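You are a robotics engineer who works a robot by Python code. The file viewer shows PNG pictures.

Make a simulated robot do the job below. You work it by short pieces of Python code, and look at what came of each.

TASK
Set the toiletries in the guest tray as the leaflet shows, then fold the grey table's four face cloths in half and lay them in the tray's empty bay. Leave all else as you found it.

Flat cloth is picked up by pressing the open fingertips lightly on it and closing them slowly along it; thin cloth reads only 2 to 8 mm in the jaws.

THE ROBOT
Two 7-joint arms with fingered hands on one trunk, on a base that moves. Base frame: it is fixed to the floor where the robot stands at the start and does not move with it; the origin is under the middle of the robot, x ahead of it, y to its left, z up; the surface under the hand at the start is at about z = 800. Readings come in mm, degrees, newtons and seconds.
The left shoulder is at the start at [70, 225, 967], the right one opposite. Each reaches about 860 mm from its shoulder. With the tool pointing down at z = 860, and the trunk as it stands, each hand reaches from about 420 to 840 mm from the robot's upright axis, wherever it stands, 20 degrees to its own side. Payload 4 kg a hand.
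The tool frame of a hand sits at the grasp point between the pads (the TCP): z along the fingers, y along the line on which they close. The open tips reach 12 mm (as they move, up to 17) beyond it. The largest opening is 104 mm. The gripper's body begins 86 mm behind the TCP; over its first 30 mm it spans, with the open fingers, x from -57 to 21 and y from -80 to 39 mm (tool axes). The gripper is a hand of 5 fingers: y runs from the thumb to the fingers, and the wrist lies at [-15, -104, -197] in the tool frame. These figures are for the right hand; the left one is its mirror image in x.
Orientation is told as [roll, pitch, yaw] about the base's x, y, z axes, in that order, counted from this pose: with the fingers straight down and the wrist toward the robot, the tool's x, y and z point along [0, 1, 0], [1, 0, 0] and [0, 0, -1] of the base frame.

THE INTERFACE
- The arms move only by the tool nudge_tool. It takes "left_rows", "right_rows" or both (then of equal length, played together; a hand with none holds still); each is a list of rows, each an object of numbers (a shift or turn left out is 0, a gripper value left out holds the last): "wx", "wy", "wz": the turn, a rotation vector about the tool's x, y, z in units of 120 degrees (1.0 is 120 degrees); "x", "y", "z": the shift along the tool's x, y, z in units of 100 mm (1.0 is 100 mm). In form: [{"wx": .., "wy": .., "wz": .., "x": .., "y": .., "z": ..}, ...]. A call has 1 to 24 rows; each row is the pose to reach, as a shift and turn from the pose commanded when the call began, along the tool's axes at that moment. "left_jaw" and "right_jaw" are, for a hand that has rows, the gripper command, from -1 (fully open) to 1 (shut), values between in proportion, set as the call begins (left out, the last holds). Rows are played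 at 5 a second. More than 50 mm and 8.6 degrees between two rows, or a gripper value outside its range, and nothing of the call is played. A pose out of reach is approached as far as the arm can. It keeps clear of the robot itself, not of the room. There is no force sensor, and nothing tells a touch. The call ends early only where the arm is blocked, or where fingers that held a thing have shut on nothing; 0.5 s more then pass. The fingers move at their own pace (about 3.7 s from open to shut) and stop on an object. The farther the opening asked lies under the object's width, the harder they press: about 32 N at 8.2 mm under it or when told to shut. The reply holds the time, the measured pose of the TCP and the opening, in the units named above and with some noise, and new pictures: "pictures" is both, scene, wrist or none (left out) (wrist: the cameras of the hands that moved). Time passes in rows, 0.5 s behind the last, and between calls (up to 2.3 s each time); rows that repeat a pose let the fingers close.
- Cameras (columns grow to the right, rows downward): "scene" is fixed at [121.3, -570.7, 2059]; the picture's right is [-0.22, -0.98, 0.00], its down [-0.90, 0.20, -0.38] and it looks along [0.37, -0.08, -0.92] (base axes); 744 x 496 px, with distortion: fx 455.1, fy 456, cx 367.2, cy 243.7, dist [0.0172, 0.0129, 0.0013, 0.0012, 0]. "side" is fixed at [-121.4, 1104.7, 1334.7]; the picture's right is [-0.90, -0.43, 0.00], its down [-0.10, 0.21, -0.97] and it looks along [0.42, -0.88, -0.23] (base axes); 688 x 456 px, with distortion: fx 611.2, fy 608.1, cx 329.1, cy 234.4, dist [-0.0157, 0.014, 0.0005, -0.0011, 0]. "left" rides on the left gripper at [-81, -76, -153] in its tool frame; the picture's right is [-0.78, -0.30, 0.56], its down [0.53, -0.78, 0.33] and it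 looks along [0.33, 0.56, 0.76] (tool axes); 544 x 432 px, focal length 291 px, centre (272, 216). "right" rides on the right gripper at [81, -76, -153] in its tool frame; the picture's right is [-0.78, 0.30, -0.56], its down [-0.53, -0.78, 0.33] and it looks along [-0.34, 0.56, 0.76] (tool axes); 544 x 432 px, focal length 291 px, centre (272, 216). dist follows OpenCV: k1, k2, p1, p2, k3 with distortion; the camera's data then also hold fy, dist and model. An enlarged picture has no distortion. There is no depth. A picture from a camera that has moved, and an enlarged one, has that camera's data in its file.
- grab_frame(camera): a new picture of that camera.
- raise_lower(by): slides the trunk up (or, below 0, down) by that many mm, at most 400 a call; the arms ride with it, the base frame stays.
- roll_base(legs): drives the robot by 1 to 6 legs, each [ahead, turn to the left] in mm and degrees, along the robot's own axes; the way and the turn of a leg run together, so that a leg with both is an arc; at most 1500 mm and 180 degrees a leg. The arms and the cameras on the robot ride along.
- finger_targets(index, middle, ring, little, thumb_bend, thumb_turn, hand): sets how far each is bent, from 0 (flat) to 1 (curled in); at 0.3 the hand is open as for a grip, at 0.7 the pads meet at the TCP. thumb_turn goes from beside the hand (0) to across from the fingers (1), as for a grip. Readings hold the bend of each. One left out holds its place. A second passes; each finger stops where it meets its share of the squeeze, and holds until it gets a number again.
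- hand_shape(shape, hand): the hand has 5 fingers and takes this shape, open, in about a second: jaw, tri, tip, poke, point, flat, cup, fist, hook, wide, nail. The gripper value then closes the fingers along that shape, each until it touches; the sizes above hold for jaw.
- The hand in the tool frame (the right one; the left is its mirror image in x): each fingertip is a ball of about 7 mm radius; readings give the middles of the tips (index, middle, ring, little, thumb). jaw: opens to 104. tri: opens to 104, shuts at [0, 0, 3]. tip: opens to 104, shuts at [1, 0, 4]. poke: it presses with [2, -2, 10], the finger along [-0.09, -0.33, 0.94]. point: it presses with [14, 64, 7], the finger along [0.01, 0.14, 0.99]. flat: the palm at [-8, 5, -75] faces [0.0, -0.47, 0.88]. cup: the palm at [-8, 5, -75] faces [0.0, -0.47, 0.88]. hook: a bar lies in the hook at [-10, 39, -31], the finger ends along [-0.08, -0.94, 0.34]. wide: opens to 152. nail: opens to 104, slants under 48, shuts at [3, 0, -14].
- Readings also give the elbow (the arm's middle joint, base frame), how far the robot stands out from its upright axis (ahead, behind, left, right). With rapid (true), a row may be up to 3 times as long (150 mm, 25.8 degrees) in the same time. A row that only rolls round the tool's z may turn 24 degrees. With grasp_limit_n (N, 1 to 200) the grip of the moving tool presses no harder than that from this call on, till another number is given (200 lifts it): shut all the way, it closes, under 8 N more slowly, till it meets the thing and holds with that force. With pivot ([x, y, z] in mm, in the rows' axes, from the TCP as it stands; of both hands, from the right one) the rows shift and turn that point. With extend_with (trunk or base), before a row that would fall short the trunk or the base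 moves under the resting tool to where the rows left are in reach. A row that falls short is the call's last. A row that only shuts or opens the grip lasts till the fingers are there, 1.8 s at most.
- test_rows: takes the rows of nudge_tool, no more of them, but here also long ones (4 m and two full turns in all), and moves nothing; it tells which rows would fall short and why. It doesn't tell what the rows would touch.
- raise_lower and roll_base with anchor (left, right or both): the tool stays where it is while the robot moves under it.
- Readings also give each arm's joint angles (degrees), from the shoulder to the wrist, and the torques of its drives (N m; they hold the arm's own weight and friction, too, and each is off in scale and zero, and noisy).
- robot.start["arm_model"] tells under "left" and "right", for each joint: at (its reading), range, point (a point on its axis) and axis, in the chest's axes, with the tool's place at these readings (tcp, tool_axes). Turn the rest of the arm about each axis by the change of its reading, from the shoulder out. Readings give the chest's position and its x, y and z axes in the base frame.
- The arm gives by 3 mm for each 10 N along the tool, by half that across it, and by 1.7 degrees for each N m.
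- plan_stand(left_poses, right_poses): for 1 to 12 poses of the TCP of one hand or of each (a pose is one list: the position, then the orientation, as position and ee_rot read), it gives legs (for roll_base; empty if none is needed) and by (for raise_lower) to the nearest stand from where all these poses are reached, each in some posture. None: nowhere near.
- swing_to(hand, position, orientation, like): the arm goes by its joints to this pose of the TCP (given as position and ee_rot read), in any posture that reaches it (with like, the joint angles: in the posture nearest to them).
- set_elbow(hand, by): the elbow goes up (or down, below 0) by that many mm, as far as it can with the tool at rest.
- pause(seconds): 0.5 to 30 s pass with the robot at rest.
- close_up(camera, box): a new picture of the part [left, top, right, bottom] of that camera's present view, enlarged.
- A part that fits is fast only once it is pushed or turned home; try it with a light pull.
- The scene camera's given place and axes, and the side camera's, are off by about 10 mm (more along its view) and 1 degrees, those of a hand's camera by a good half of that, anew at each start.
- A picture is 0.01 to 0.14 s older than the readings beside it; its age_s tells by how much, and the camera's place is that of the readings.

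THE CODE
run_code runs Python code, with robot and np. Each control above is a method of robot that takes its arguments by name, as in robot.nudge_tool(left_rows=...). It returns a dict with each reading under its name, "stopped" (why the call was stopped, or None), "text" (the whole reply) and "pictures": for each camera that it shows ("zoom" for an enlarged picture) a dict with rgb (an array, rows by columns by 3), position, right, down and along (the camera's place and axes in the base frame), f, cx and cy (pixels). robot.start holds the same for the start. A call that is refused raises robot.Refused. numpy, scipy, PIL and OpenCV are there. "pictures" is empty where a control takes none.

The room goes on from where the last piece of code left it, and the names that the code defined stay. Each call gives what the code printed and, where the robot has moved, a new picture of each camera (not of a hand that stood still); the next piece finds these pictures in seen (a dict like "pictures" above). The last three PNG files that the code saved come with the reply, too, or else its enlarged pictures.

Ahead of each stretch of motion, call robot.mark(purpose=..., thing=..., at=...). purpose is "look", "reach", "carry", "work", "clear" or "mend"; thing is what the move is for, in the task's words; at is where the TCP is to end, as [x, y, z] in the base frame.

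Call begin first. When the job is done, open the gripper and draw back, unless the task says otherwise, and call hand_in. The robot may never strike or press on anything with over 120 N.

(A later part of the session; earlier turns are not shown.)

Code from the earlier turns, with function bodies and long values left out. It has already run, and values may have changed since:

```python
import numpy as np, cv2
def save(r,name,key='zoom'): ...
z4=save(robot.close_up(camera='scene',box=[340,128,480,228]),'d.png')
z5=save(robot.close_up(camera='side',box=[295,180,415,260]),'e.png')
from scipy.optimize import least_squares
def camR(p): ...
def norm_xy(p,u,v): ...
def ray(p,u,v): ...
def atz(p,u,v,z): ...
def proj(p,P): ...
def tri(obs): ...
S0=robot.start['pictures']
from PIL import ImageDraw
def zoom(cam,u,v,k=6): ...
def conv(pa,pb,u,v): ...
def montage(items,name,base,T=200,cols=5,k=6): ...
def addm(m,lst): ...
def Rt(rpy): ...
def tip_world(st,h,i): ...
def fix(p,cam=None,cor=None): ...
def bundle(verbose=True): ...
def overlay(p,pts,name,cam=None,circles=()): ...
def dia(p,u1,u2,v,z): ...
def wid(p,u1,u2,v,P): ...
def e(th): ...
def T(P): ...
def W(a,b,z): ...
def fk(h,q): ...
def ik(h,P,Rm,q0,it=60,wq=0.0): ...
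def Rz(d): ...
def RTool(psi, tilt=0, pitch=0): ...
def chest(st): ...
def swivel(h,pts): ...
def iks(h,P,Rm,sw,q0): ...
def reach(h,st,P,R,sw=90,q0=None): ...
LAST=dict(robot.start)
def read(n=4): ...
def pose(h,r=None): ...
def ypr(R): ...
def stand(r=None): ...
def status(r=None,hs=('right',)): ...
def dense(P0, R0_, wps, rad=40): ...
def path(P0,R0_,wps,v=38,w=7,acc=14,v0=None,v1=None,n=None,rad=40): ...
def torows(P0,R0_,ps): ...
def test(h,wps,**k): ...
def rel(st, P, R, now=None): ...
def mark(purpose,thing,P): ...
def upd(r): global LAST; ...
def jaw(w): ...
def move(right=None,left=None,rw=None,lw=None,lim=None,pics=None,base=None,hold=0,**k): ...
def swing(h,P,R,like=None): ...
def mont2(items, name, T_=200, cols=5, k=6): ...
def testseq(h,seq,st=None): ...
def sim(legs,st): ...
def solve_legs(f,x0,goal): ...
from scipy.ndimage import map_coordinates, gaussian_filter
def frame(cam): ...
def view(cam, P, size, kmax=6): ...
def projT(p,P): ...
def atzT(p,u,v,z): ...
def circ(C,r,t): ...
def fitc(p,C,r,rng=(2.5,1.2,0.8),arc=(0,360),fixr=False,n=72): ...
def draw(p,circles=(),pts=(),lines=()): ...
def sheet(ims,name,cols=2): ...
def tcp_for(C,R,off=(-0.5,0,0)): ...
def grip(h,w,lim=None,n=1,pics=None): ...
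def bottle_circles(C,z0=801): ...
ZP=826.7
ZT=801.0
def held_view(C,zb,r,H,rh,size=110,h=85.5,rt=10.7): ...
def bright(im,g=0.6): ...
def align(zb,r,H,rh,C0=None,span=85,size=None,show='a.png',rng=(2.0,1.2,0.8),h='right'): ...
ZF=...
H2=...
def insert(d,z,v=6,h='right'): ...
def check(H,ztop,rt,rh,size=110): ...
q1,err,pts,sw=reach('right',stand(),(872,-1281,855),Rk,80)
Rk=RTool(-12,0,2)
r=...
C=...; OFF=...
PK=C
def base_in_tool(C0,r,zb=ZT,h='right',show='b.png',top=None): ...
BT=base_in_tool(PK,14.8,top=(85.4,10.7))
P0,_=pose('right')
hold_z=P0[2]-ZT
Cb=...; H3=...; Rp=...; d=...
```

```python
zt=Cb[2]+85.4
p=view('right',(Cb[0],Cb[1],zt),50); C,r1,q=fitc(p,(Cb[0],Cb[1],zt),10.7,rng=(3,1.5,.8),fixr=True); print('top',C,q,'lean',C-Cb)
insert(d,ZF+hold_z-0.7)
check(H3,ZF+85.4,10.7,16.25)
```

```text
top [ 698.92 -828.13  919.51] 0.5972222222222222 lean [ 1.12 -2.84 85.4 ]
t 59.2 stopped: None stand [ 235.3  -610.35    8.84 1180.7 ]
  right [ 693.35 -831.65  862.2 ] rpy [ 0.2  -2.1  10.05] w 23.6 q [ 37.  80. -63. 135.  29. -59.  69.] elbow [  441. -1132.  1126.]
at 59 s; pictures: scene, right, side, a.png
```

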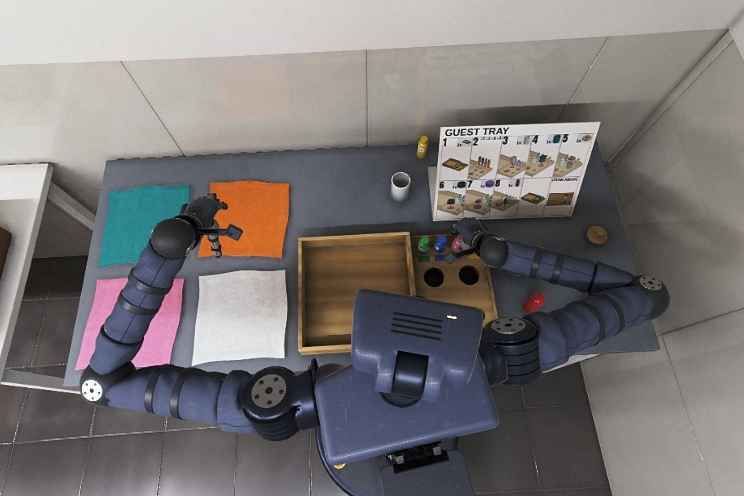

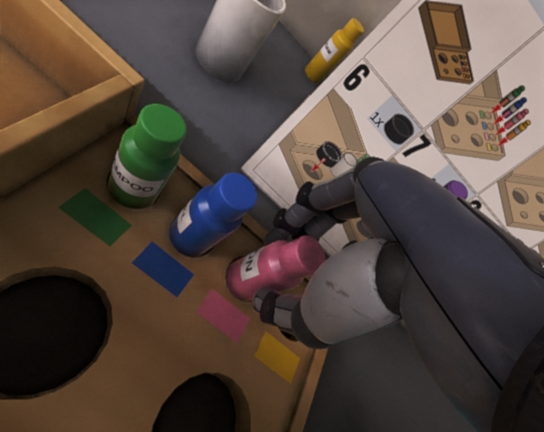

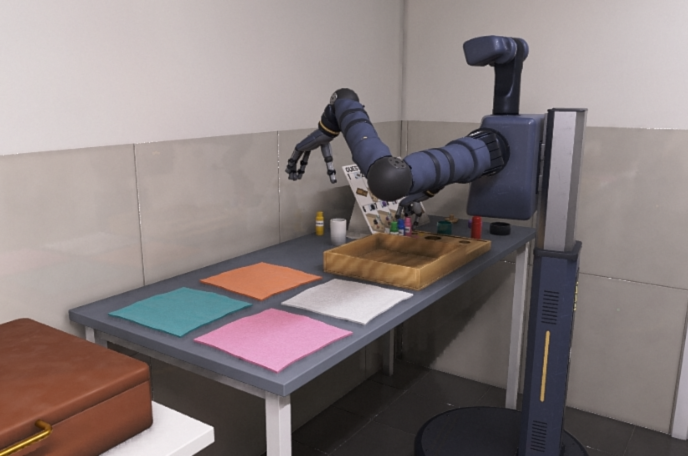

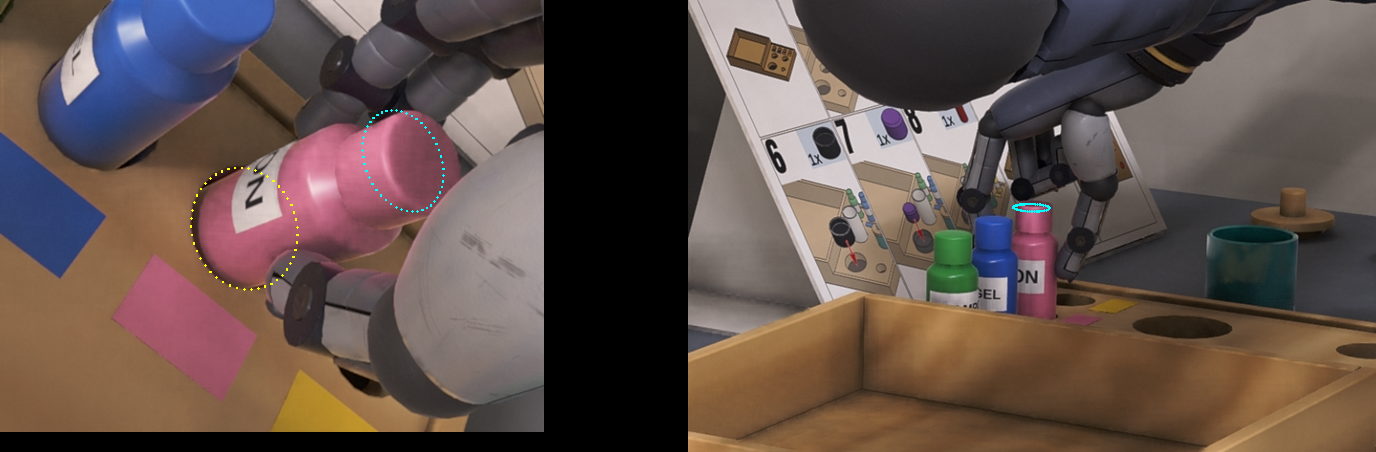

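```python
sc=fix(S0['scene'],'scene'); sd=fix(S0['side'],'side')
for o in ([(sc,121,61),(sd,134,144)],[(sc,367,50),(sd,279,131)],[(sc,728,32),(sd,403,121)]): print('wall',T(tri(o)[0]))
print('far edge',T(atz(fix(z4,'scene'),10,102,801)),T(atz(fix(z4,'scene'),500,78,801)))
print('base rear',T(atz(fix(z4,'scene'),461,194,802)))
q=fix(z5,'side')
for u,v in [(352,105),(303,290)]:
    o,d_=ray(q,u,v); o=T(o); d_=T(d_); print('strut',o+d_*(-780-o[1])/d_[1])
HS=[(9,29,4,8),(9,37,-8,8.5),(10,42.5,-32,9),(10,37,-54,9),(11,31,-75,12),(-9,30,4,8),(-9,43,-11,8.5),(-9,51.5,-38,9),(-9,43,-60,9),(-9,33,-80,12),(-28,30,-80,12),(-27,23,-43,9),(-26,-3,-45,8),(-46,24,-85,12),(-43,18,-52,9),(-39,-3,-52,8),(0,-30,3,8),(0,-39,-15,9),(2,-43,-50,12),(4,-38,-85,20)]
for t in np.linspace(0,1,5):
    for x in (-41,-18,5): HS.append((x,20-75*t,-90-50*t,17))
HS+=[(-15,-62,-142,36),(-15,-83,-170,36),(-15,-104,-197,40),(86,-84,-164,29),(55,-80,-160,12)]
HS=np.array(HS,float)
def rect_dist(X,p0,p1,bmin):
    # strip from edge p0-p1, running to the right (-b) as far as bmin
    p0=np.array(p0,float);p1=np.array(p1,float); u=p1-p0; t=np.clip(((X-p0)[:,[0,2]]@u[[0,2]])/(u[[0,2]]@u[[0,2]]),0,1); Q=p0+t[:,None]*u
    Q[:,1]=np.clip(X[:,1],bmin,Q[:,1]); return np.linalg.norm(X-Q,axis=1)
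def cyl_dist(X,C,r):
    dr=np.maximum(np.linalg.norm(X[:,:2]-np.array(C[:2]),axis=1)-r,0); dz=np.maximum(X[:,2]-C[2],0); return np.hypot(dr,dz)
def clear(P,R,elbow=None,extra=None):
    X=np.array(P)+HS[:,:3]@R.T; r=HS[:,3]
    if elbow is not None:
        Wr=X[-3]; t=np.linspace(0.1,1,10); X=np.vstack([X,Wr+t[:,None]*(np.array(elbow)-Wr)]); r=np.r_[r,36+14*t]
    if extra is not None: X=np.vstack([X,extra[:,:3]]); r=np.r_[r,extra[:,3]]
    return dict(wall=(1082-X[:,0]-r).min(),leaf=(rect_dist(X,(794,-775,802),(943,-779,1064.5),-1200)-r).min()-2,strut=(rect_dist(X,(985,-779,801),(900,-778,985),-1200)-r).min()-2,cup=(cyl_dist(X,(892.5,-680,888),28)-r).min())
Y=np.array([1034.6,-764.3,886.35]); st=stand(); qq=None
for psi in (-40,-50,-60,-70,-80):
    for tilt in (0,8,14,20):
        R=RTool(psi,tilt,2); P=np.array([Y[0],Y[1],856])
        qq,err,pts,sw=reach('right',st,P,R,80,qq)
        print(psi,tilt,round(err),{k:round(v) for k,v in clear(P,R,pts[3]).items()},np.round(qq),np.round(pts[3]))
```

```text
wall [1088.93   10.84 1197.07]
wall [1084.56 -593.79 1198.7 ]
wall [ 1077.07 -1482.79  1195.08]
far edge [1074.62 -493.88  801.  ] [1073.02 -815.77  801.  ]
base rear [ 985.91 -780.38  802.  ]
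strut [ 880.57 -780.    951.4 ]
strut [ 917.7  -780.    823.84]
-40 0 0 {'wall': 0, 'leaf': 26, 'strut': 45, 'cup': 83} [ 75.  13. -80.  32.  38. -69.  78.] [ 660. -829. 1101.]
-40 8 0 {'wall': 3, 'leaf': 9, 'strut': 28, 'cup': 82} [ 73.  21. -79.  45.  38. -67.  86.] [ 654. -873. 1093.]
-40 14 0 {'wall': 6, 'leaf': -6, 'strut': 14, 'cup': 81} [ 72.  25. -79.  52.  36. -63.  92.] [ 647. -898. 1087.]
-40 20 0 {'wall': 7, 'leaf': -19, 'strut': -3, 'cup': 80} [ 70.  29. -78.  57.  35. -60.  97.] [ 639. -919. 1081.]
-50 0 0 {'wall': 4, 'leaf': 43, 'strut': 50, 'cup': 86} [ 77.   3. -81.  13.  40. -68.  80.] [ 658. -768. 1111.]
-50 8 0 {'wall': 8, 'leaf': 25, 'strut': 32, 'cup': 83} [ 74.  16. -80.  38.  37. -71.  93.] [ 658. -845. 1097.]
-50 14 0 {'wall': 10, 'leaf': 12, 'strut': 18, 'cup': 81} [ 72.  21. -80.  47.  35. -69. 100.] [ 652. -875. 1090.]
-50 20 0 {'wall': 11, 'leaf': 0, 'strut': 4, 'cup': 76} [ 71.  25. -79.  54.  32. -66. 106.] [ 645. -899. 1083.]
-60 0 11 {'wall': -11, 'leaf': 53, 'strut': 47, 'cup': 91} [ 79.  -1. -97.   7.  55. -70.  88.] [ 654. -749. 1113.]
-60 8 0 {'wall': 9, 'leaf': 40, 'strut': 39, 'cup': 85} [ 76.   9. -81.  26.  37. -74.  98.] [ 660. -803. 1102.]
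-60 14 0 {'wall': 15, 'leaf': 30, 'strut': 25, 'cup': 78} [ 74.  16. -80.  39.  35. -74. 107.] [ 657. -845. 1093.]
-60 20 0 {'wall': 16, 'leaf': 19, 'strut': 11, 'cup': 71} [ 72.  21. -80.  48.  32. -72. 114.] [ 651. -873. 1085.]
-70 0 23 {'wall': -32, 'leaf': 59, 'strut': 45, 'cup': 96} [  79.   -1. -110.    7.   68.  -73.   97.] [ 654. -747. 1114.]
-70 8 6 {'wall': -10, 'leaf': 52, 'strut': 37, 'cup': 87} [  81.   -2. -146.    7.  103.  -68.  102.] [ 653. -747. 1111.]
-70 14 0 {'wall': 7, 'leaf': 44, 'strut': 29, 'cup': 78} [ 75.   8. -81.  26.  35. -76. 111.] [ 659. -801. 1099.]
-70 20 0 {'wall': 21, 'leaf': 36, 'strut': 16, 'cup': 69} [ 73.  15. -81.  40.  32. -77. 120.] [ 656. -839. 1089.]
-80 0 36 {'wall': -51, 'leaf': 62, 'strut': 43, 'cup': 100} [  80.   -2. -113.    7.   72.  -77.  105.] [ 654. -746. 1115.]
-80 8 19 {'wall': -28, 'leaf': 62, 'strut': 34, 'cup': 91} [  81.   -3. -146.    7.  103.  -72.  110.] [ 653. -744. 1112.]
-80 14 7 {'wall': -10, 'leaf': 55, 'strut': 28, 'cup': 80} [  80.   -3. -146.    7.  101.  -70.  115.] [ 652. -743. 1108.]
-80 20 0 {'wall': 9, 'leaf': 49, 'strut': 18, 'cup': 69} [ 75.   6. -81.  24.  33. -78. 123.] [ 657. -789. 1096.]
at 59 s; pictures: none, as the robot has not moved
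```

```python
def eval_path(P0,R0_,wps,held=None,sw=85,**k):
    ps=path(P0,R0_,wps,**k); qq=None; st=stand()
    for P,R in ps:
        if P[0]<760: continue
        qq,err,pts,_=reach('right',st,P,R,sw,qq)
        ex=None if held is None else np.array([np.r_[P+R@x,15] for x in held])
        print(np.round(P),round(err),round(qq[3]),{k:round(v) for k,v in clear(P,R,pts[3],ex).items()})
Ry=RTool(-65,17,2); YQ=tcp_for((Y[0],Y[1],856),Ry,(0.5,3,0)); print(YQ)
P,R=pose('right')
wp_in=[((P[0],P[1],940),R,25),((770,-690,945),RTool(0,0,2),70),((890,-640,935),RTool(-35,10,2),60),((1022,-680,918),Ry,40),((YQ[0],YQ[1]+4,909),Ry)]
eval_path(P,R,wp_in,v=36)
eval_path(YQ+[0,4,53],Ry,[(YQ,Ry)],v=14)
print('out')
Rp4=RTool(10,17,2)
held=[Ry.T@np.array([0,0,z]) for z in (-40,-20,0,15)]
wp_out=[(YQ+[0,0,16],Ry,10),((1020,-670,885),Ry,40),((900,-600,905),RTool(-35,17,2),60),((790,-640,960),RTool(-10,17,2),60),((715,-800,975),Rp4,50),((694,-877,965),Rp4,25),((694,-877,889),Rp4)]
eval_path(YQ,Ry,wp_out,held=held,v=36)
testseq('right',wp_in+[(YQ,Ry)]+wp_out);
```

```text
[1032.93 -761.77  855.75]
[ 771. -704.  943.] 0 123 {'wall': 251, 'leaf': 76, 'strut': 91, 'cup': 76}
[ 792. -686.  943.] 0 118 {'wall': 232, 'leaf': 77, 'strut': 86, 'cup': 59}
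[ 813. -673.  941.] 0 112 {'wall': 214, 'leaf': 77, 'strut': 82, 'cup': 48}
[ 836. -663.  940.] 0 106 {'wall': 195, 'leaf': 75, 'strut': 79, 'cup': 40}
[ 859. -655.  937.] 0 100 {'wall': 175, 'leaf': 70, 'strut': 71, 'cup': 38}
[ 883. -651.  935.] 0 93 {'wall': 153, 'leaf': 63, 'strut': 64, 'cup': 35}
[ 910. -650.  932.] 0 85 {'wall': 129, 'leaf': 56, 'strut': 58, 'cup': 32}
[ 939. -655.  929.] 0 76 {'wall': 104, 'leaf': 50, 'strut': 53, 'cup': 37}
[ 969. -664.  925.] 0 66 {'wall': 77, 'leaf': 48, 'strut': 52, 'cup': 47}
[ 997. -674.  921.] 0 54 {'wall': 53, 'leaf': 51, 'strut': 56, 'cup': 66}
[1016. -690.  918.] 0 45 {'wall': 36, 'leaf': 51, 'strut': 56, 'cup': 77}
[1028. -723.  913.] 0 44 {'wall': 25, 'leaf': 38, 'strut': 51, 'cup': 86}
[1031. -747.  910.] 0 45 {'wall': 21, 'leaf': 25, 'strut': 45, 'cup': 92}
[1033. -758.  909.] 0 46 {'wall': 20, 'leaf': 18, 'strut': 43, 'cup': 96}
[1033. -758.  899.] 0 45 {'wall': 20, 'leaf': 21, 'strut': 38, 'cup': 94}
[1033. -759.  887.] 0 44 {'wall': 20, 'leaf': 25, 'strut': 34, 'cup': 90}
[1033. -760.  876.] 0 43 {'wall': 20, 'leaf': 28, 'strut': 29, 'cup': 86}
[1033. -761.  864.] 0 41 {'wall': 20, 'leaf': 31, 'strut': 24, 'cup': 80}
[1033. -762.  856.] 0 40 {'wall': 20, 'leaf': 33, 'strut': 21, 'cup': 72}
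out
[1033. -760.  868.] 0 42 {'wall': 20, 'leaf': 30, 'strut': 26, 'cup': 83}
[1029. -736.  875.] 0 41 {'wall': 23, 'leaf': 42, 'strut': 33, 'cup': 76}
[1024. -702.  880.] 0 39 {'wall': 28, 'leaf': 61, 'strut': 42, 'cup': 62}
[1010. -671.  886.] 0 42 {'wall': 42, 'leaf': 71, 'strut': 56, 'cup': 46}
[ 991. -653.  890.] 0 54 {'wall': 58, 'leaf': 72, 'strut': 62, 'cup': 38}
[ 964. -637.  894.] 0 66 {'wall': 82, 'leaf': 72, 'strut': 68, 'cup': 36}
[ 936. -622.  899.] 0 76 {'wall': 107, 'leaf': 78, 'strut': 78, 'cup': 29}
[ 909. -614.  906.] 0 85 {'wall': 131, 'leaf': 83, 'strut': 84, 'cup': 22}
[ 880. -612.  917.] 0 94 {'wall': 158, 'leaf': 86, 'strut': 89, 'cup': 22}
[ 849. -619.  931.] 0 104 {'wall': 186, 'leaf': 90, 'strut': 93, 'cup': 32}
[ 819. -632.  945.] 0 112 {'wall': 211, 'leaf': 96, 'strut': 99, 'cup': 47}
[ 793. -652.  956.] 0 120 {'wall': 234, 'leaf': 100, 'strut': 104, 'cup': 65}
[ 772. -680.  963.] 0 126 {'wall': 253, 'leaf': 93, 'strut': 98, 'cup': 84}
every row is in reach
at 59 s; pictures: scene, side
```

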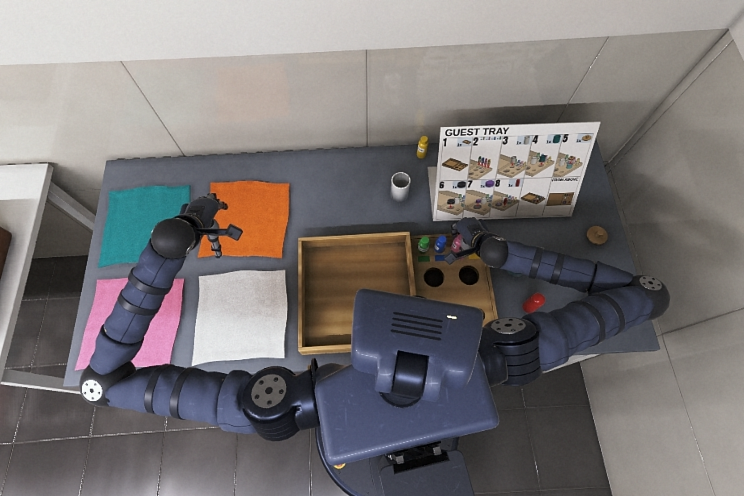

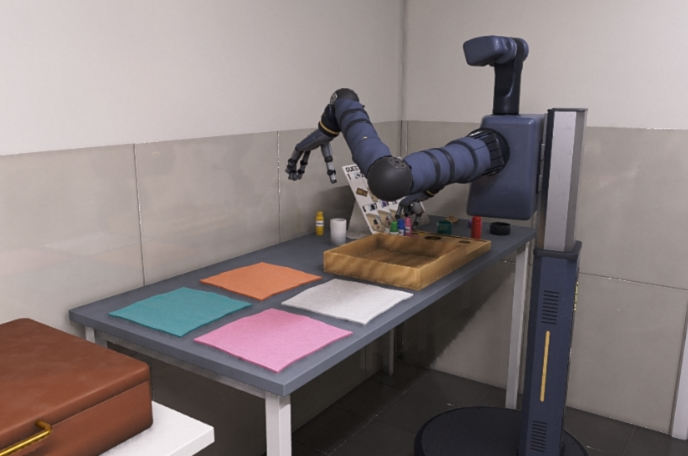

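```python
P,R=pose('right'); mark('clear','pink lotion bottle',(P[0],P[1],940))
grip('right',45)
mark('reach','yellow foam bottle',YQ)
P,R=pose('right')
move(right=[((P[0],P[1],940),R,25),((770,-690,945),RTool(0,0,2),70),((890,-640,935),RTool(-35,10,2),60),((1020,-680,918),Ry,40),((1028,-728,912),Ry)],v=36); status()
def draw_hand(p):
    P,R=pose('right'); im=draw(p); D=ImageDraw.Draw(im); q=fix(p)
    for s in HS:
        X=P+R@s[:3]; u,v=projT(p,X)[0]; rr=s[3]*q['f']/((W(*X)-q['position'])@q['along']); D.ellipse([u-rr,v-rr,u+rr,v+rr],outline=(0,255,255))
    return im
p=view('scene',(980,-720,1000),330); sheet([draw(p),draw_hand(p)],'a.png')
p=view('side',(980,-720,980),330); sheet([draw(p),draw_hand(p)],'b.png')
```

```text
grip 44.3 [[9.4, 28.7, 4.4], [-9.3, 29.3, 3.9], [-25.1, -5.9, -56.7], [-37.0, -8.3, -63.0], [-0.1, -31.3, 3.8]] None
t 65.2 stopped: None stand [ 235.47 -610.12    8.84 1179.9 ]
  right [1028.36 -729.05  913.1 ] rpy [ 17.    -2.1  -65.55] w 44.3 q [ 71.  12. -59.  45.  16. -87. 106.] elbow [ 654. -824. 1082.]
at 65 s; pictures: scene, right, side, a.png, b.png
```

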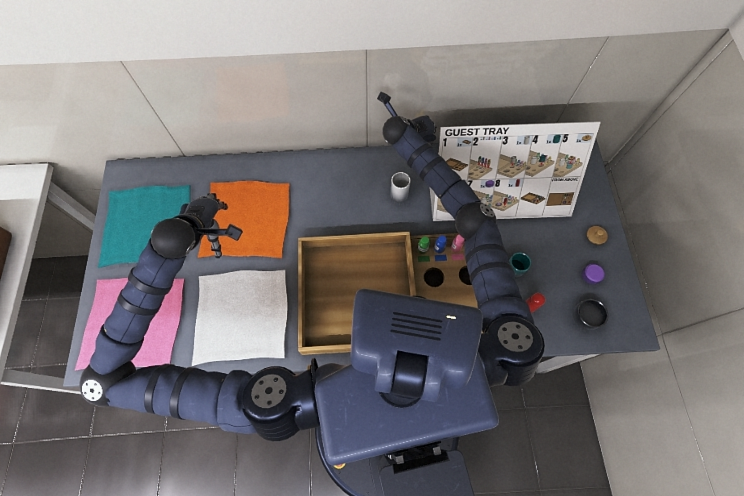

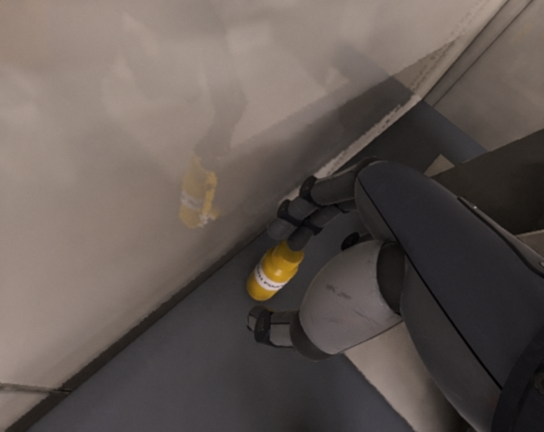

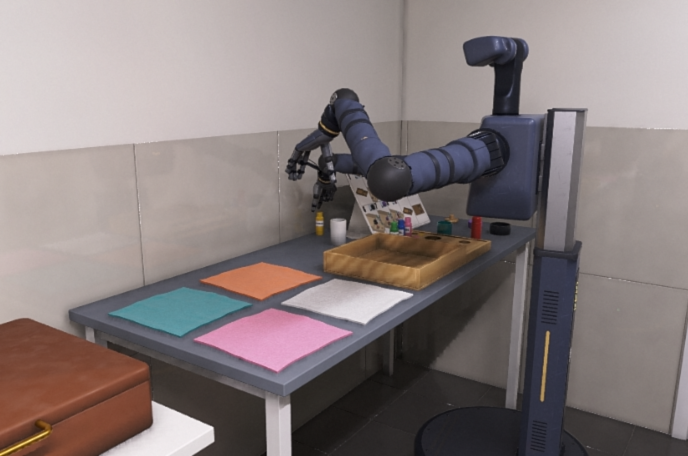

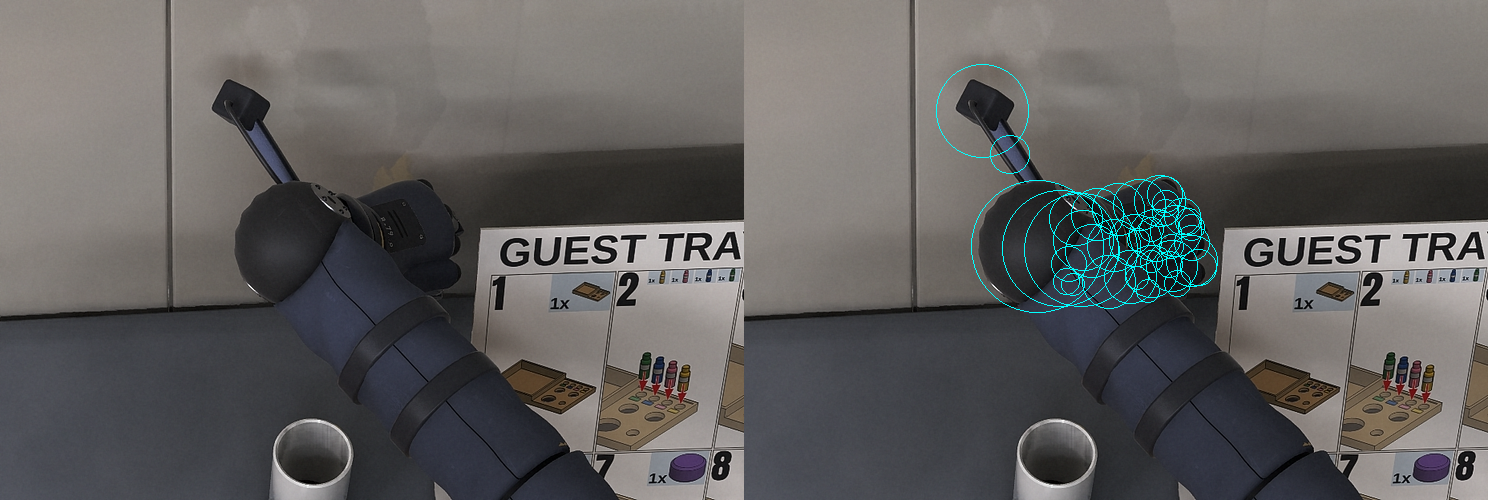

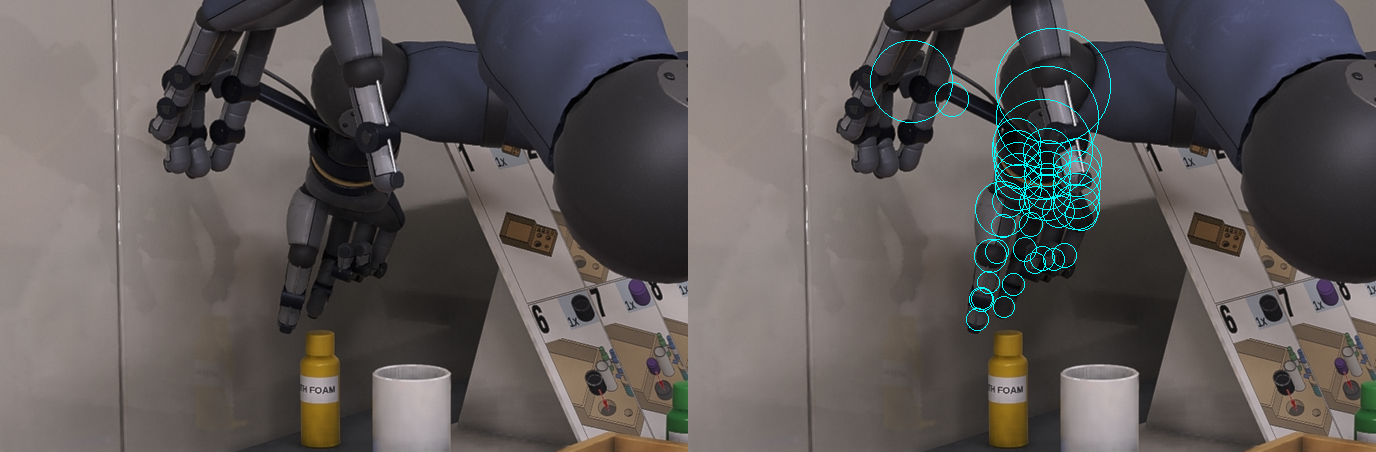

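```python
P,R=pose('right')
p=view('right',(Y[0],Y[1],830),110); cam=T(fix(p)['position']); be=np.degrees(np.arctan2(cam[1]-Y[1],cam[0]-Y[0]))
Cb,_,qb=fitc(p,(Y[0],Y[1],ZT),14.8,rng=(5,2,1,.8),arc=(be-80,be+80),fixr=True); print(Y,Cb,qb,'in tool',R.T@(Cb-[Y[0],Y[1],ZT]))
sheet([bright(draw(p,[(Cb,14.8),(Cb+[0,0,85.4],10.7),((Y[0],Y[1],ZT),14.8,(255,0,0))])),draw(view('side',(Y[0],Y[1],860),170),bottle_circles(Y))],'a.png')
```

```text
[1034.6  -764.3   886.35] [1031.55 -765.83  801.  ] 1.0 in tool [-3.26  0.13 -0.99]
at 65 s; pictures: a.png
```

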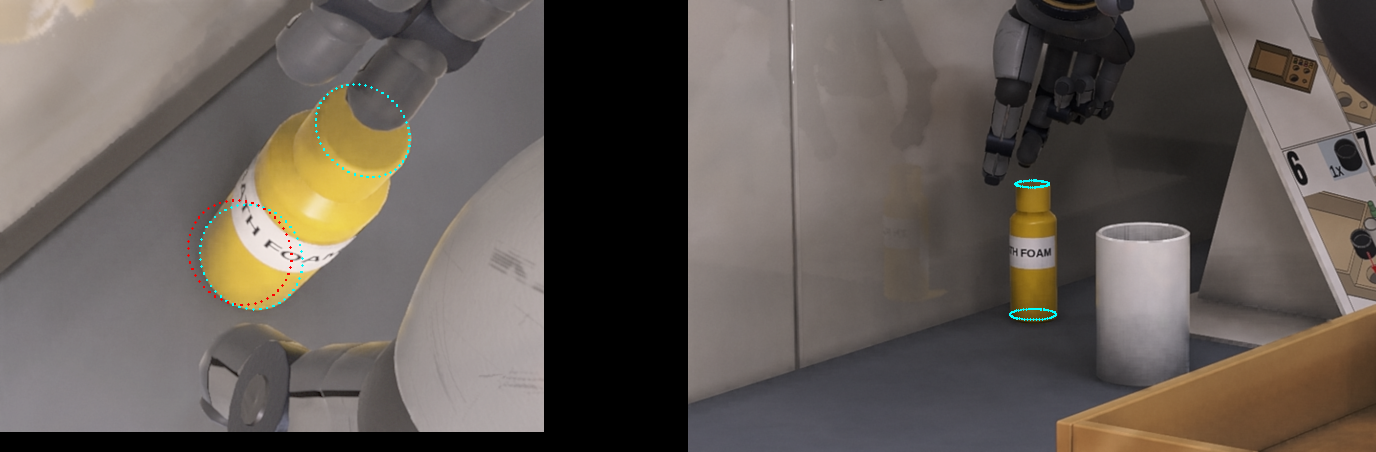

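```python
Y=Cb+[0,0,85.4]; YQ=tcp_for((Y[0],Y[1],856),Ry,(0,2.6,0))
move(right=[((YQ[0],YQ[1],909),Ry,10),(YQ,Ry)],v=16,acc=8); status()
grip('right',0,lim=10); status()
BT=base_in_tool(Y,14.8,top=(85.4,10.7))
draw(view('side',(1000,-765,900),170),bottle_circles(Y)).save('a.png')
```

```text
t 66.9 stopped: None stand [ 235.49 -610.22    8.84 1180.  ]
  right [1030.4  -763.28  855.7 ] rpy [ 17.2   -1.7  -65.65] w 44.3 q [ 66.  14. -58.  43.  14. -80. 107.] elbow [ 644. -839. 1056.]
grip 21.4 [[9.9, 16.5, 4.0], [-9.9, 15.8, 4.0], [-24.7, -7.5, -60.2], [-35.9, -8.0, -64.9], [-0.4, -22.4, 2.9]] None
t 68.6 stopped: None stand [ 235.39 -610.23    8.84 1179.9 ]
  right [1030.4  -763.28  855.7 ] rpy [ 17.2   -1.7  -65.65] w 21.4 q [ 66.  14. -58.  43.  14. -80. 107.] elbow [ 644. -839. 1056.]
base [1031.09 -765.15  801.  ] 0.76 in tool [-16.33   0.37  52.24]
at 69 s; pictures: scene, right, side, b.png, a.png
```

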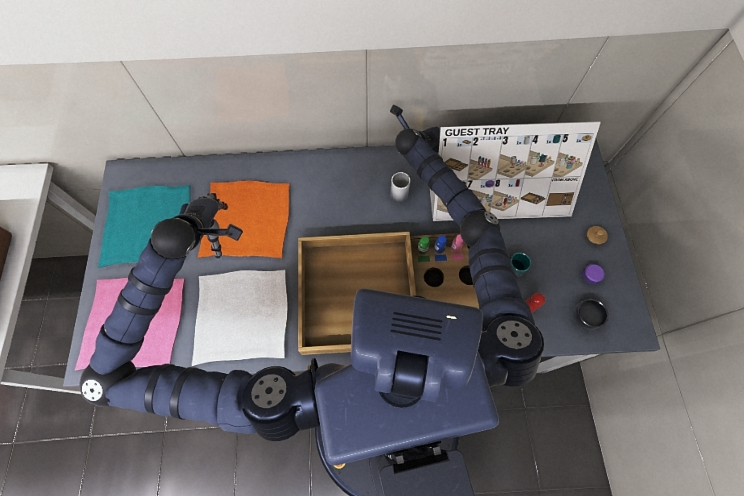

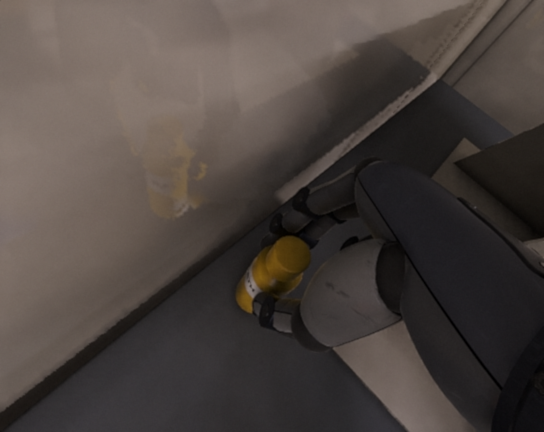

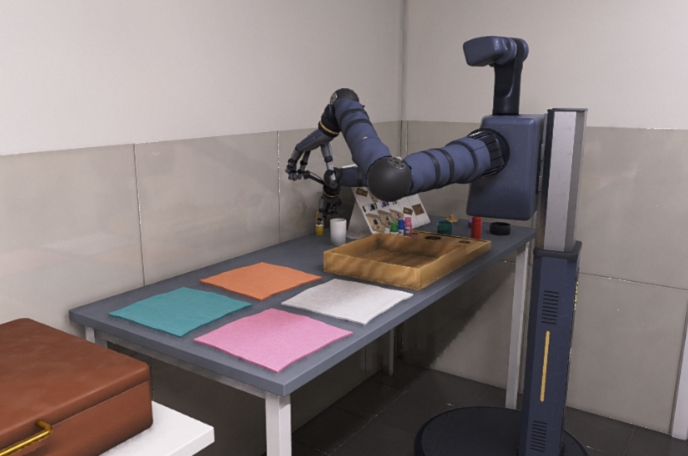

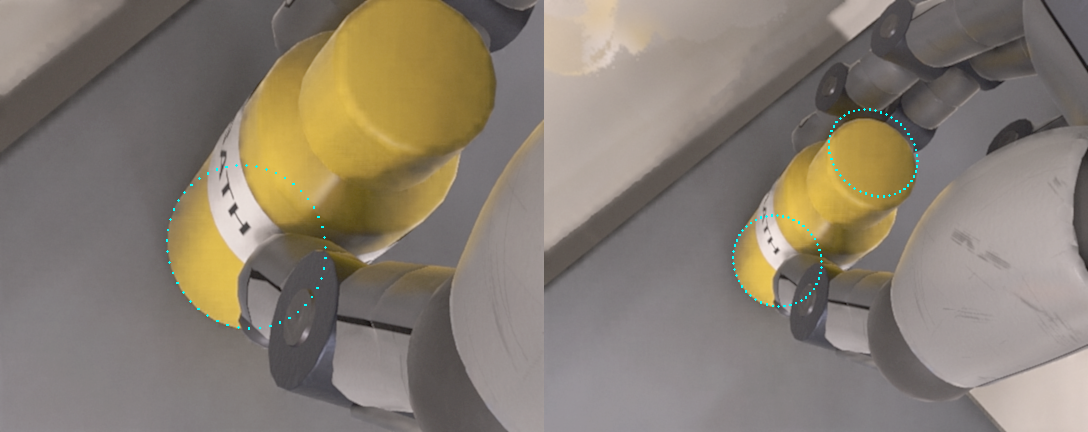

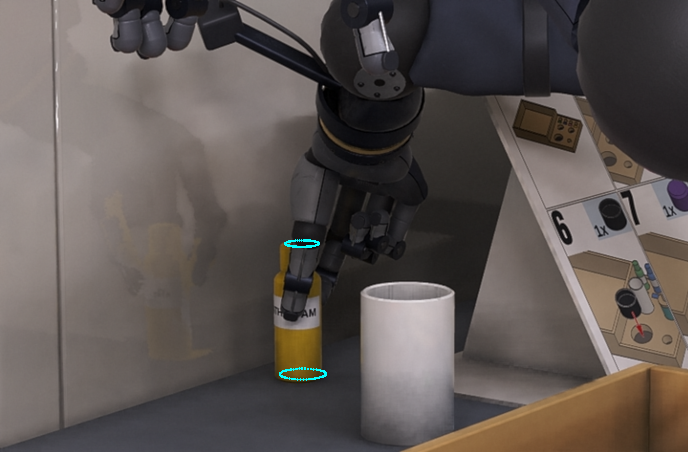

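```python
P0,Rg=pose('right'); hold_z=P0[2]-ZT
H4=np.array([695.7,-877.0,ZP]); Rp4=RTool(10,17.2,1.7)
Q=tcp_for((H4[0],H4[1],ZP+7),Rp4,BT); print(Q)
mark('carry','yellow foam bottle',(Q[0],Q[1],ZF+hold_z))
move(right=[(P0+[0,0,16],Rg,10),((1018,-670,888),Rg,40),((905,-603,910),RTool(-35,17,2),60),((785,-640,962),RTool(-10,17,2),60),((715,-800,975),Rp4,50),((Q[0],Q[1],968),Rp4,22),(Q,Rp4)],v=38,acc=12); status()
P,R=pose('right')
d,Cb,Ch,p=align((P+R@BT)[2],14.8,H4,16.25,C0=H4,rng=(3,1.5,.8),span=70)
```

```text
[ 693.79 -877.18  888.4 ]
t 73.5 stopped: None stand [ 235.42 -610.43    8.84 1180.  ]
  right [ 693.23 -876.58  888.  ] rpy [17.1  -1.6   9.35] w 20.5 q [ 34.  97. -62. 128.  54. -26.  58.] elbow [  385. -1148.  1204.]
bottom [ 694.71 -874.61  833.3 ] 0.83 free r 14.83 [ 694.74 -874.6   833.3 ] hole [ 698.25 -875.65  826.7 ] 0.83 shift [ 3.54 -1.04]
at 73 s; pictures: scene, right, side, a.png
```

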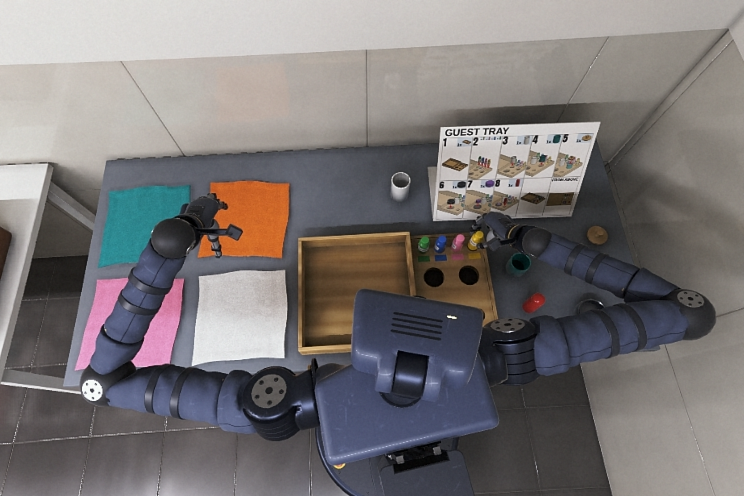

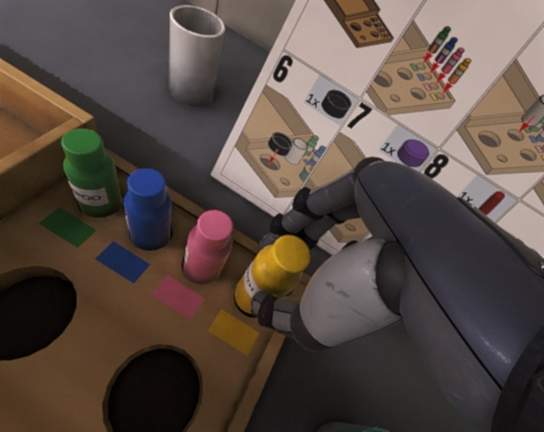

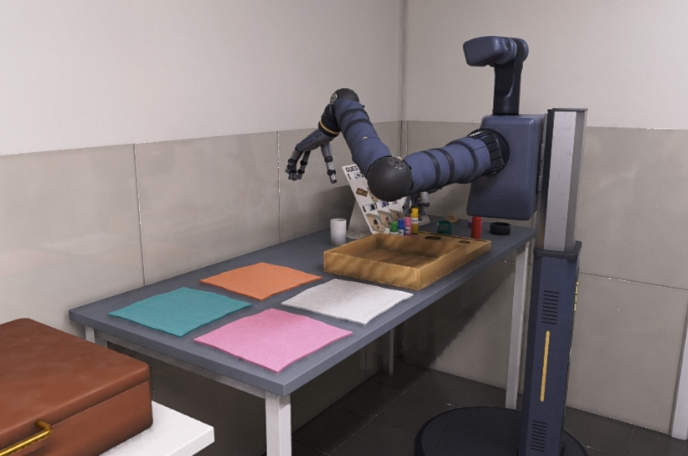

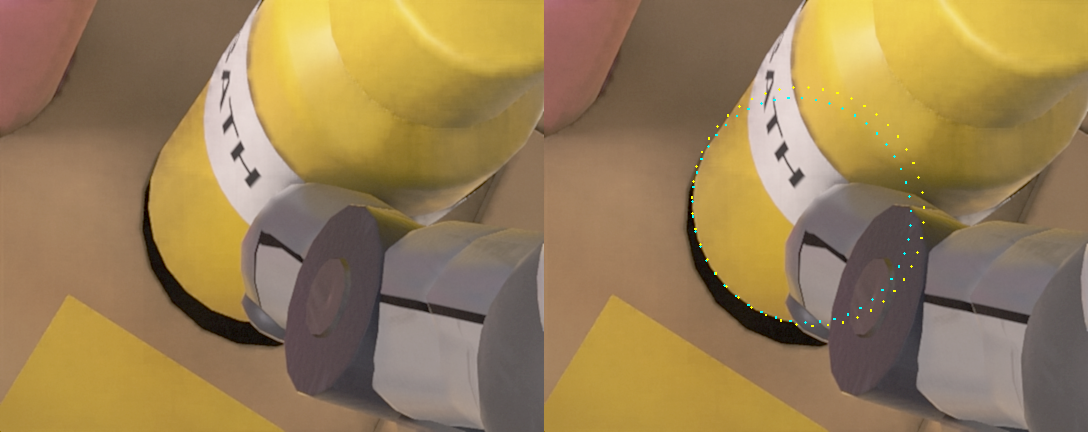

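```python
def fit_signed(p,C,r,sign,rng=(2.0,1.0,0.7),arc=(0,360),n=60):
    im=gaussian_filter(np.sqrt(p['rgb'].astype(float).mean(2)+4),1.2); C=np.array(C,float)
    t=np.radians(np.linspace(arc[0],arc[1],n,endpoint=False))
    for g in rng:
        ds=np.linspace(-g,g,41); uv=np.array([projT(p,circ(C,r+d,t)) for d in ds])
        gr=sign*np.gradient(map_coordinates(im,[uv[...,1]-.5,uv[...,0]-.5],order=1,mode='nearest'),axis=0); i=gr.argmax(0); ok=(i>0)&(i<40)
        E=(C+(r+ds[i])[:,None]*np.stack([np.cos(t),np.sin(t),0*t],1))[ok,:2]
        s=least_squares(lambda x:np.linalg.norm(E-x,axis=1)-r,C[:2],loss='cauchy',f_scale=0.2); C[:2]=s.x
    return C,float(np.sum(np.abs(s.fun)<0.3)/n)
Ch,qh=fit_signed(p,H4,16.25,1,arc=(105,215)); print(Ch,qh,'shift',Ch-Cb)
ps=view('scene',(696,-877,850),100)
sheet([bright(draw(p,[(Cb,14.8),(Ch,16.25,(255,255,0))])),draw(ps,[(Cb-[0.9,0.7,0],14.8),(Ch-[0.9,0.7,0],16.25,(255,255,0)),(Cb-[0.9,0.7,-85.4],10.7)])],'a.png')
```

```text
[ 695.67 -876.27  826.7 ] 1.0 shift [ 0.96 -1.66 -6.6 ]
at 73 s; pictures: a.png
```

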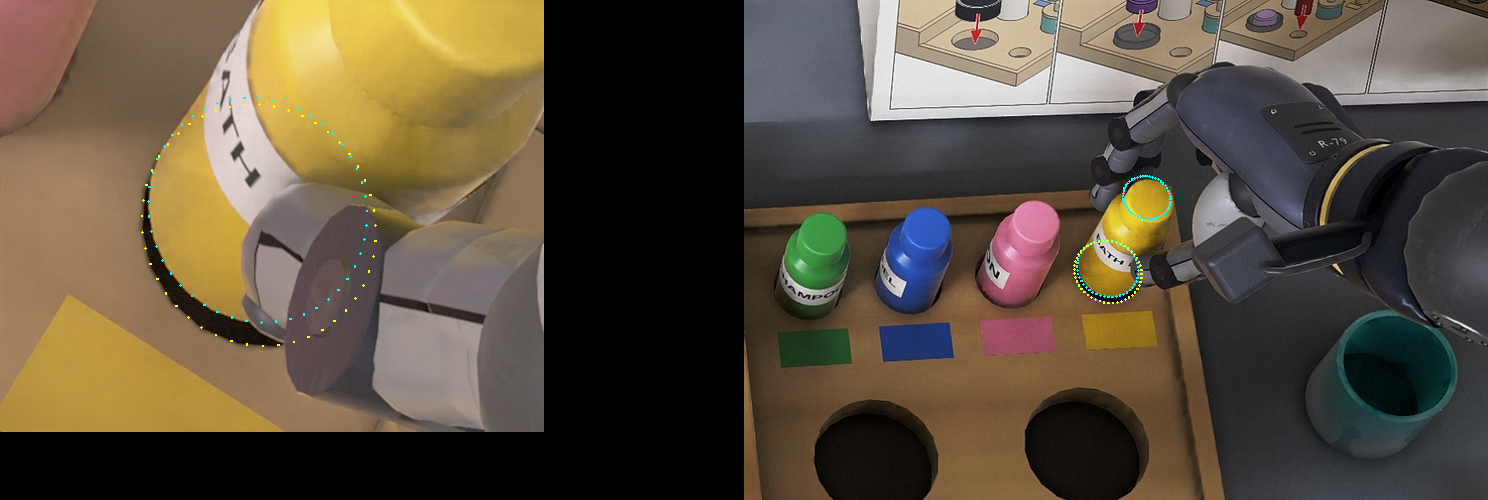

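```python
insert((0.9,-1.45),ZF+hold_z-0.7)
check(H4,ZF+85.4,10.7,16.25)
CU=np.array([892.45,-680.0,887.6]); Rc_=RTool(10,0,2)
r=testseq('right',[((694,-877,945),Rp4),((800,-740,950),Rc_),((890,-680,930),Rc_),((890,-680,866),Rc_),((890,-680,995),Rc_),((700,-720,995),Rc_),((605,-753,995),Rc_),((605,-753,872),Rc_)])
```

```text
t 75.0 stopped: None stand [ 235.06 -610.09    8.84 1180.1 ]
  right [ 694.27 -877.32  863.3 ] rpy [17.1  -1.6   9.35] w 20.5 q [ 33.  94. -64. 126.  48. -24.  62.] elbow [  393. -1148.  1191.]
right hand would fall short: row 7, 8 (row 7: joint 4 at its end (1 is at the shoulder); short by 75.0 mm and 0.0 degrees; the last pose is in reach with the trunk moved by 100.0 mm; with extend_with the robot looks for a place from which the rows are in reach)
at 75 s; pictures: scene, right, side, a.png
```

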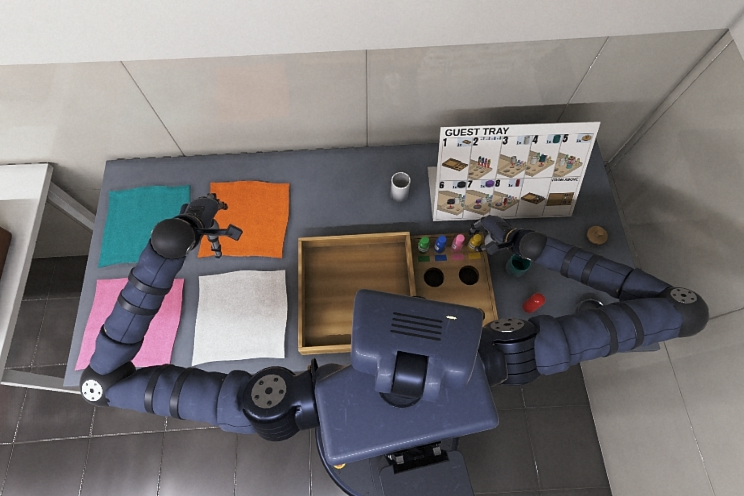

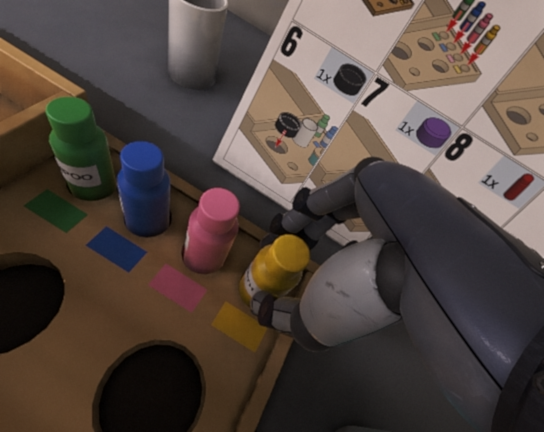

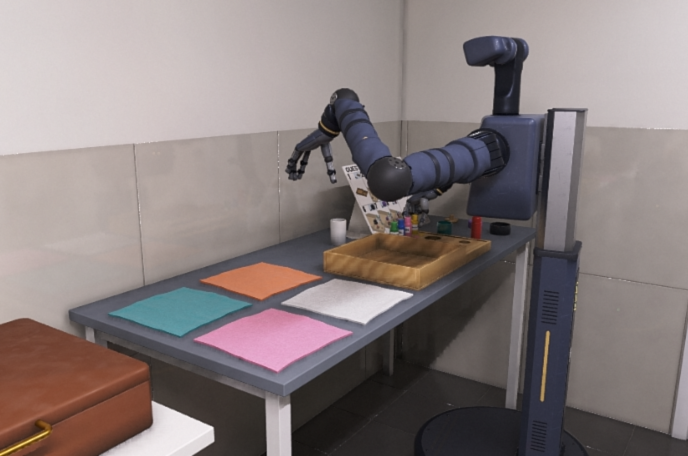

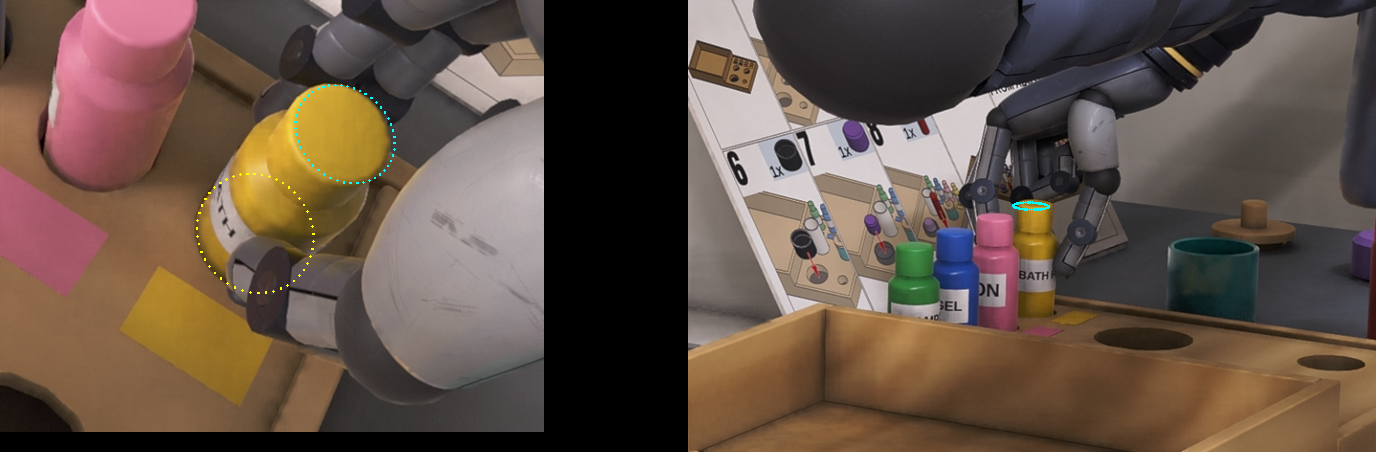

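```python
P,R=pose('right'); mark('clear','yellow foam bottle',(P[0],P[1],940))
grip('right',45)
mark('reach','white cup',(CU[0],CU[1],870))
P,R=pose('right'); OFF=(0,3,0); Q=tcp_for((CU[0],CU[1],912),Rc_,OFF)
# the fingers open further once they are above the bottles
wps=[((P[0],P[1],945),R,25),((790,-720,948),RTool(10,6,2),60),((Q[0],Q[1],940),Rc_,22),(Q,Rc_)]
move(right=wps,rw=76,v=34); status()
p=view('right',CU,100); C,r1,q=fitc(p,CU,28.0,rng=(3,1.5,.8)); print(CU,C,r1,q)
sheet([draw(p,[(C,r1)]),draw(view('side',(CU[0],CU[1],890),170),[(C,r1)])],'a.png')
```

```text
grip 45.5 [[8.9, 29.8, 3.7], [-9.7, 29.1, 3.8], [-24.7, -6.9, -55.7], [-37.1, -7.6, -63.2], [0.5, -30.8, 3.1]] None
t 79.8 stopped: None stand [ 235.37 -610.14    8.84 1180.  ]
  right [ 889.76 -680.24  912.2 ] rpy [ 0.2  -2.1  10.05] w 75.2 q [ 61.  37. -61.  95.  38. -75.  50.] elbow [ 608. -967. 1054.]
[ 892.45 -680.    887.6 ] [ 892.7  -679.82  887.6 ] 27.921744684669246 0.8472222222222222
at 80 s; pictures: scene, right, side, a.png
```

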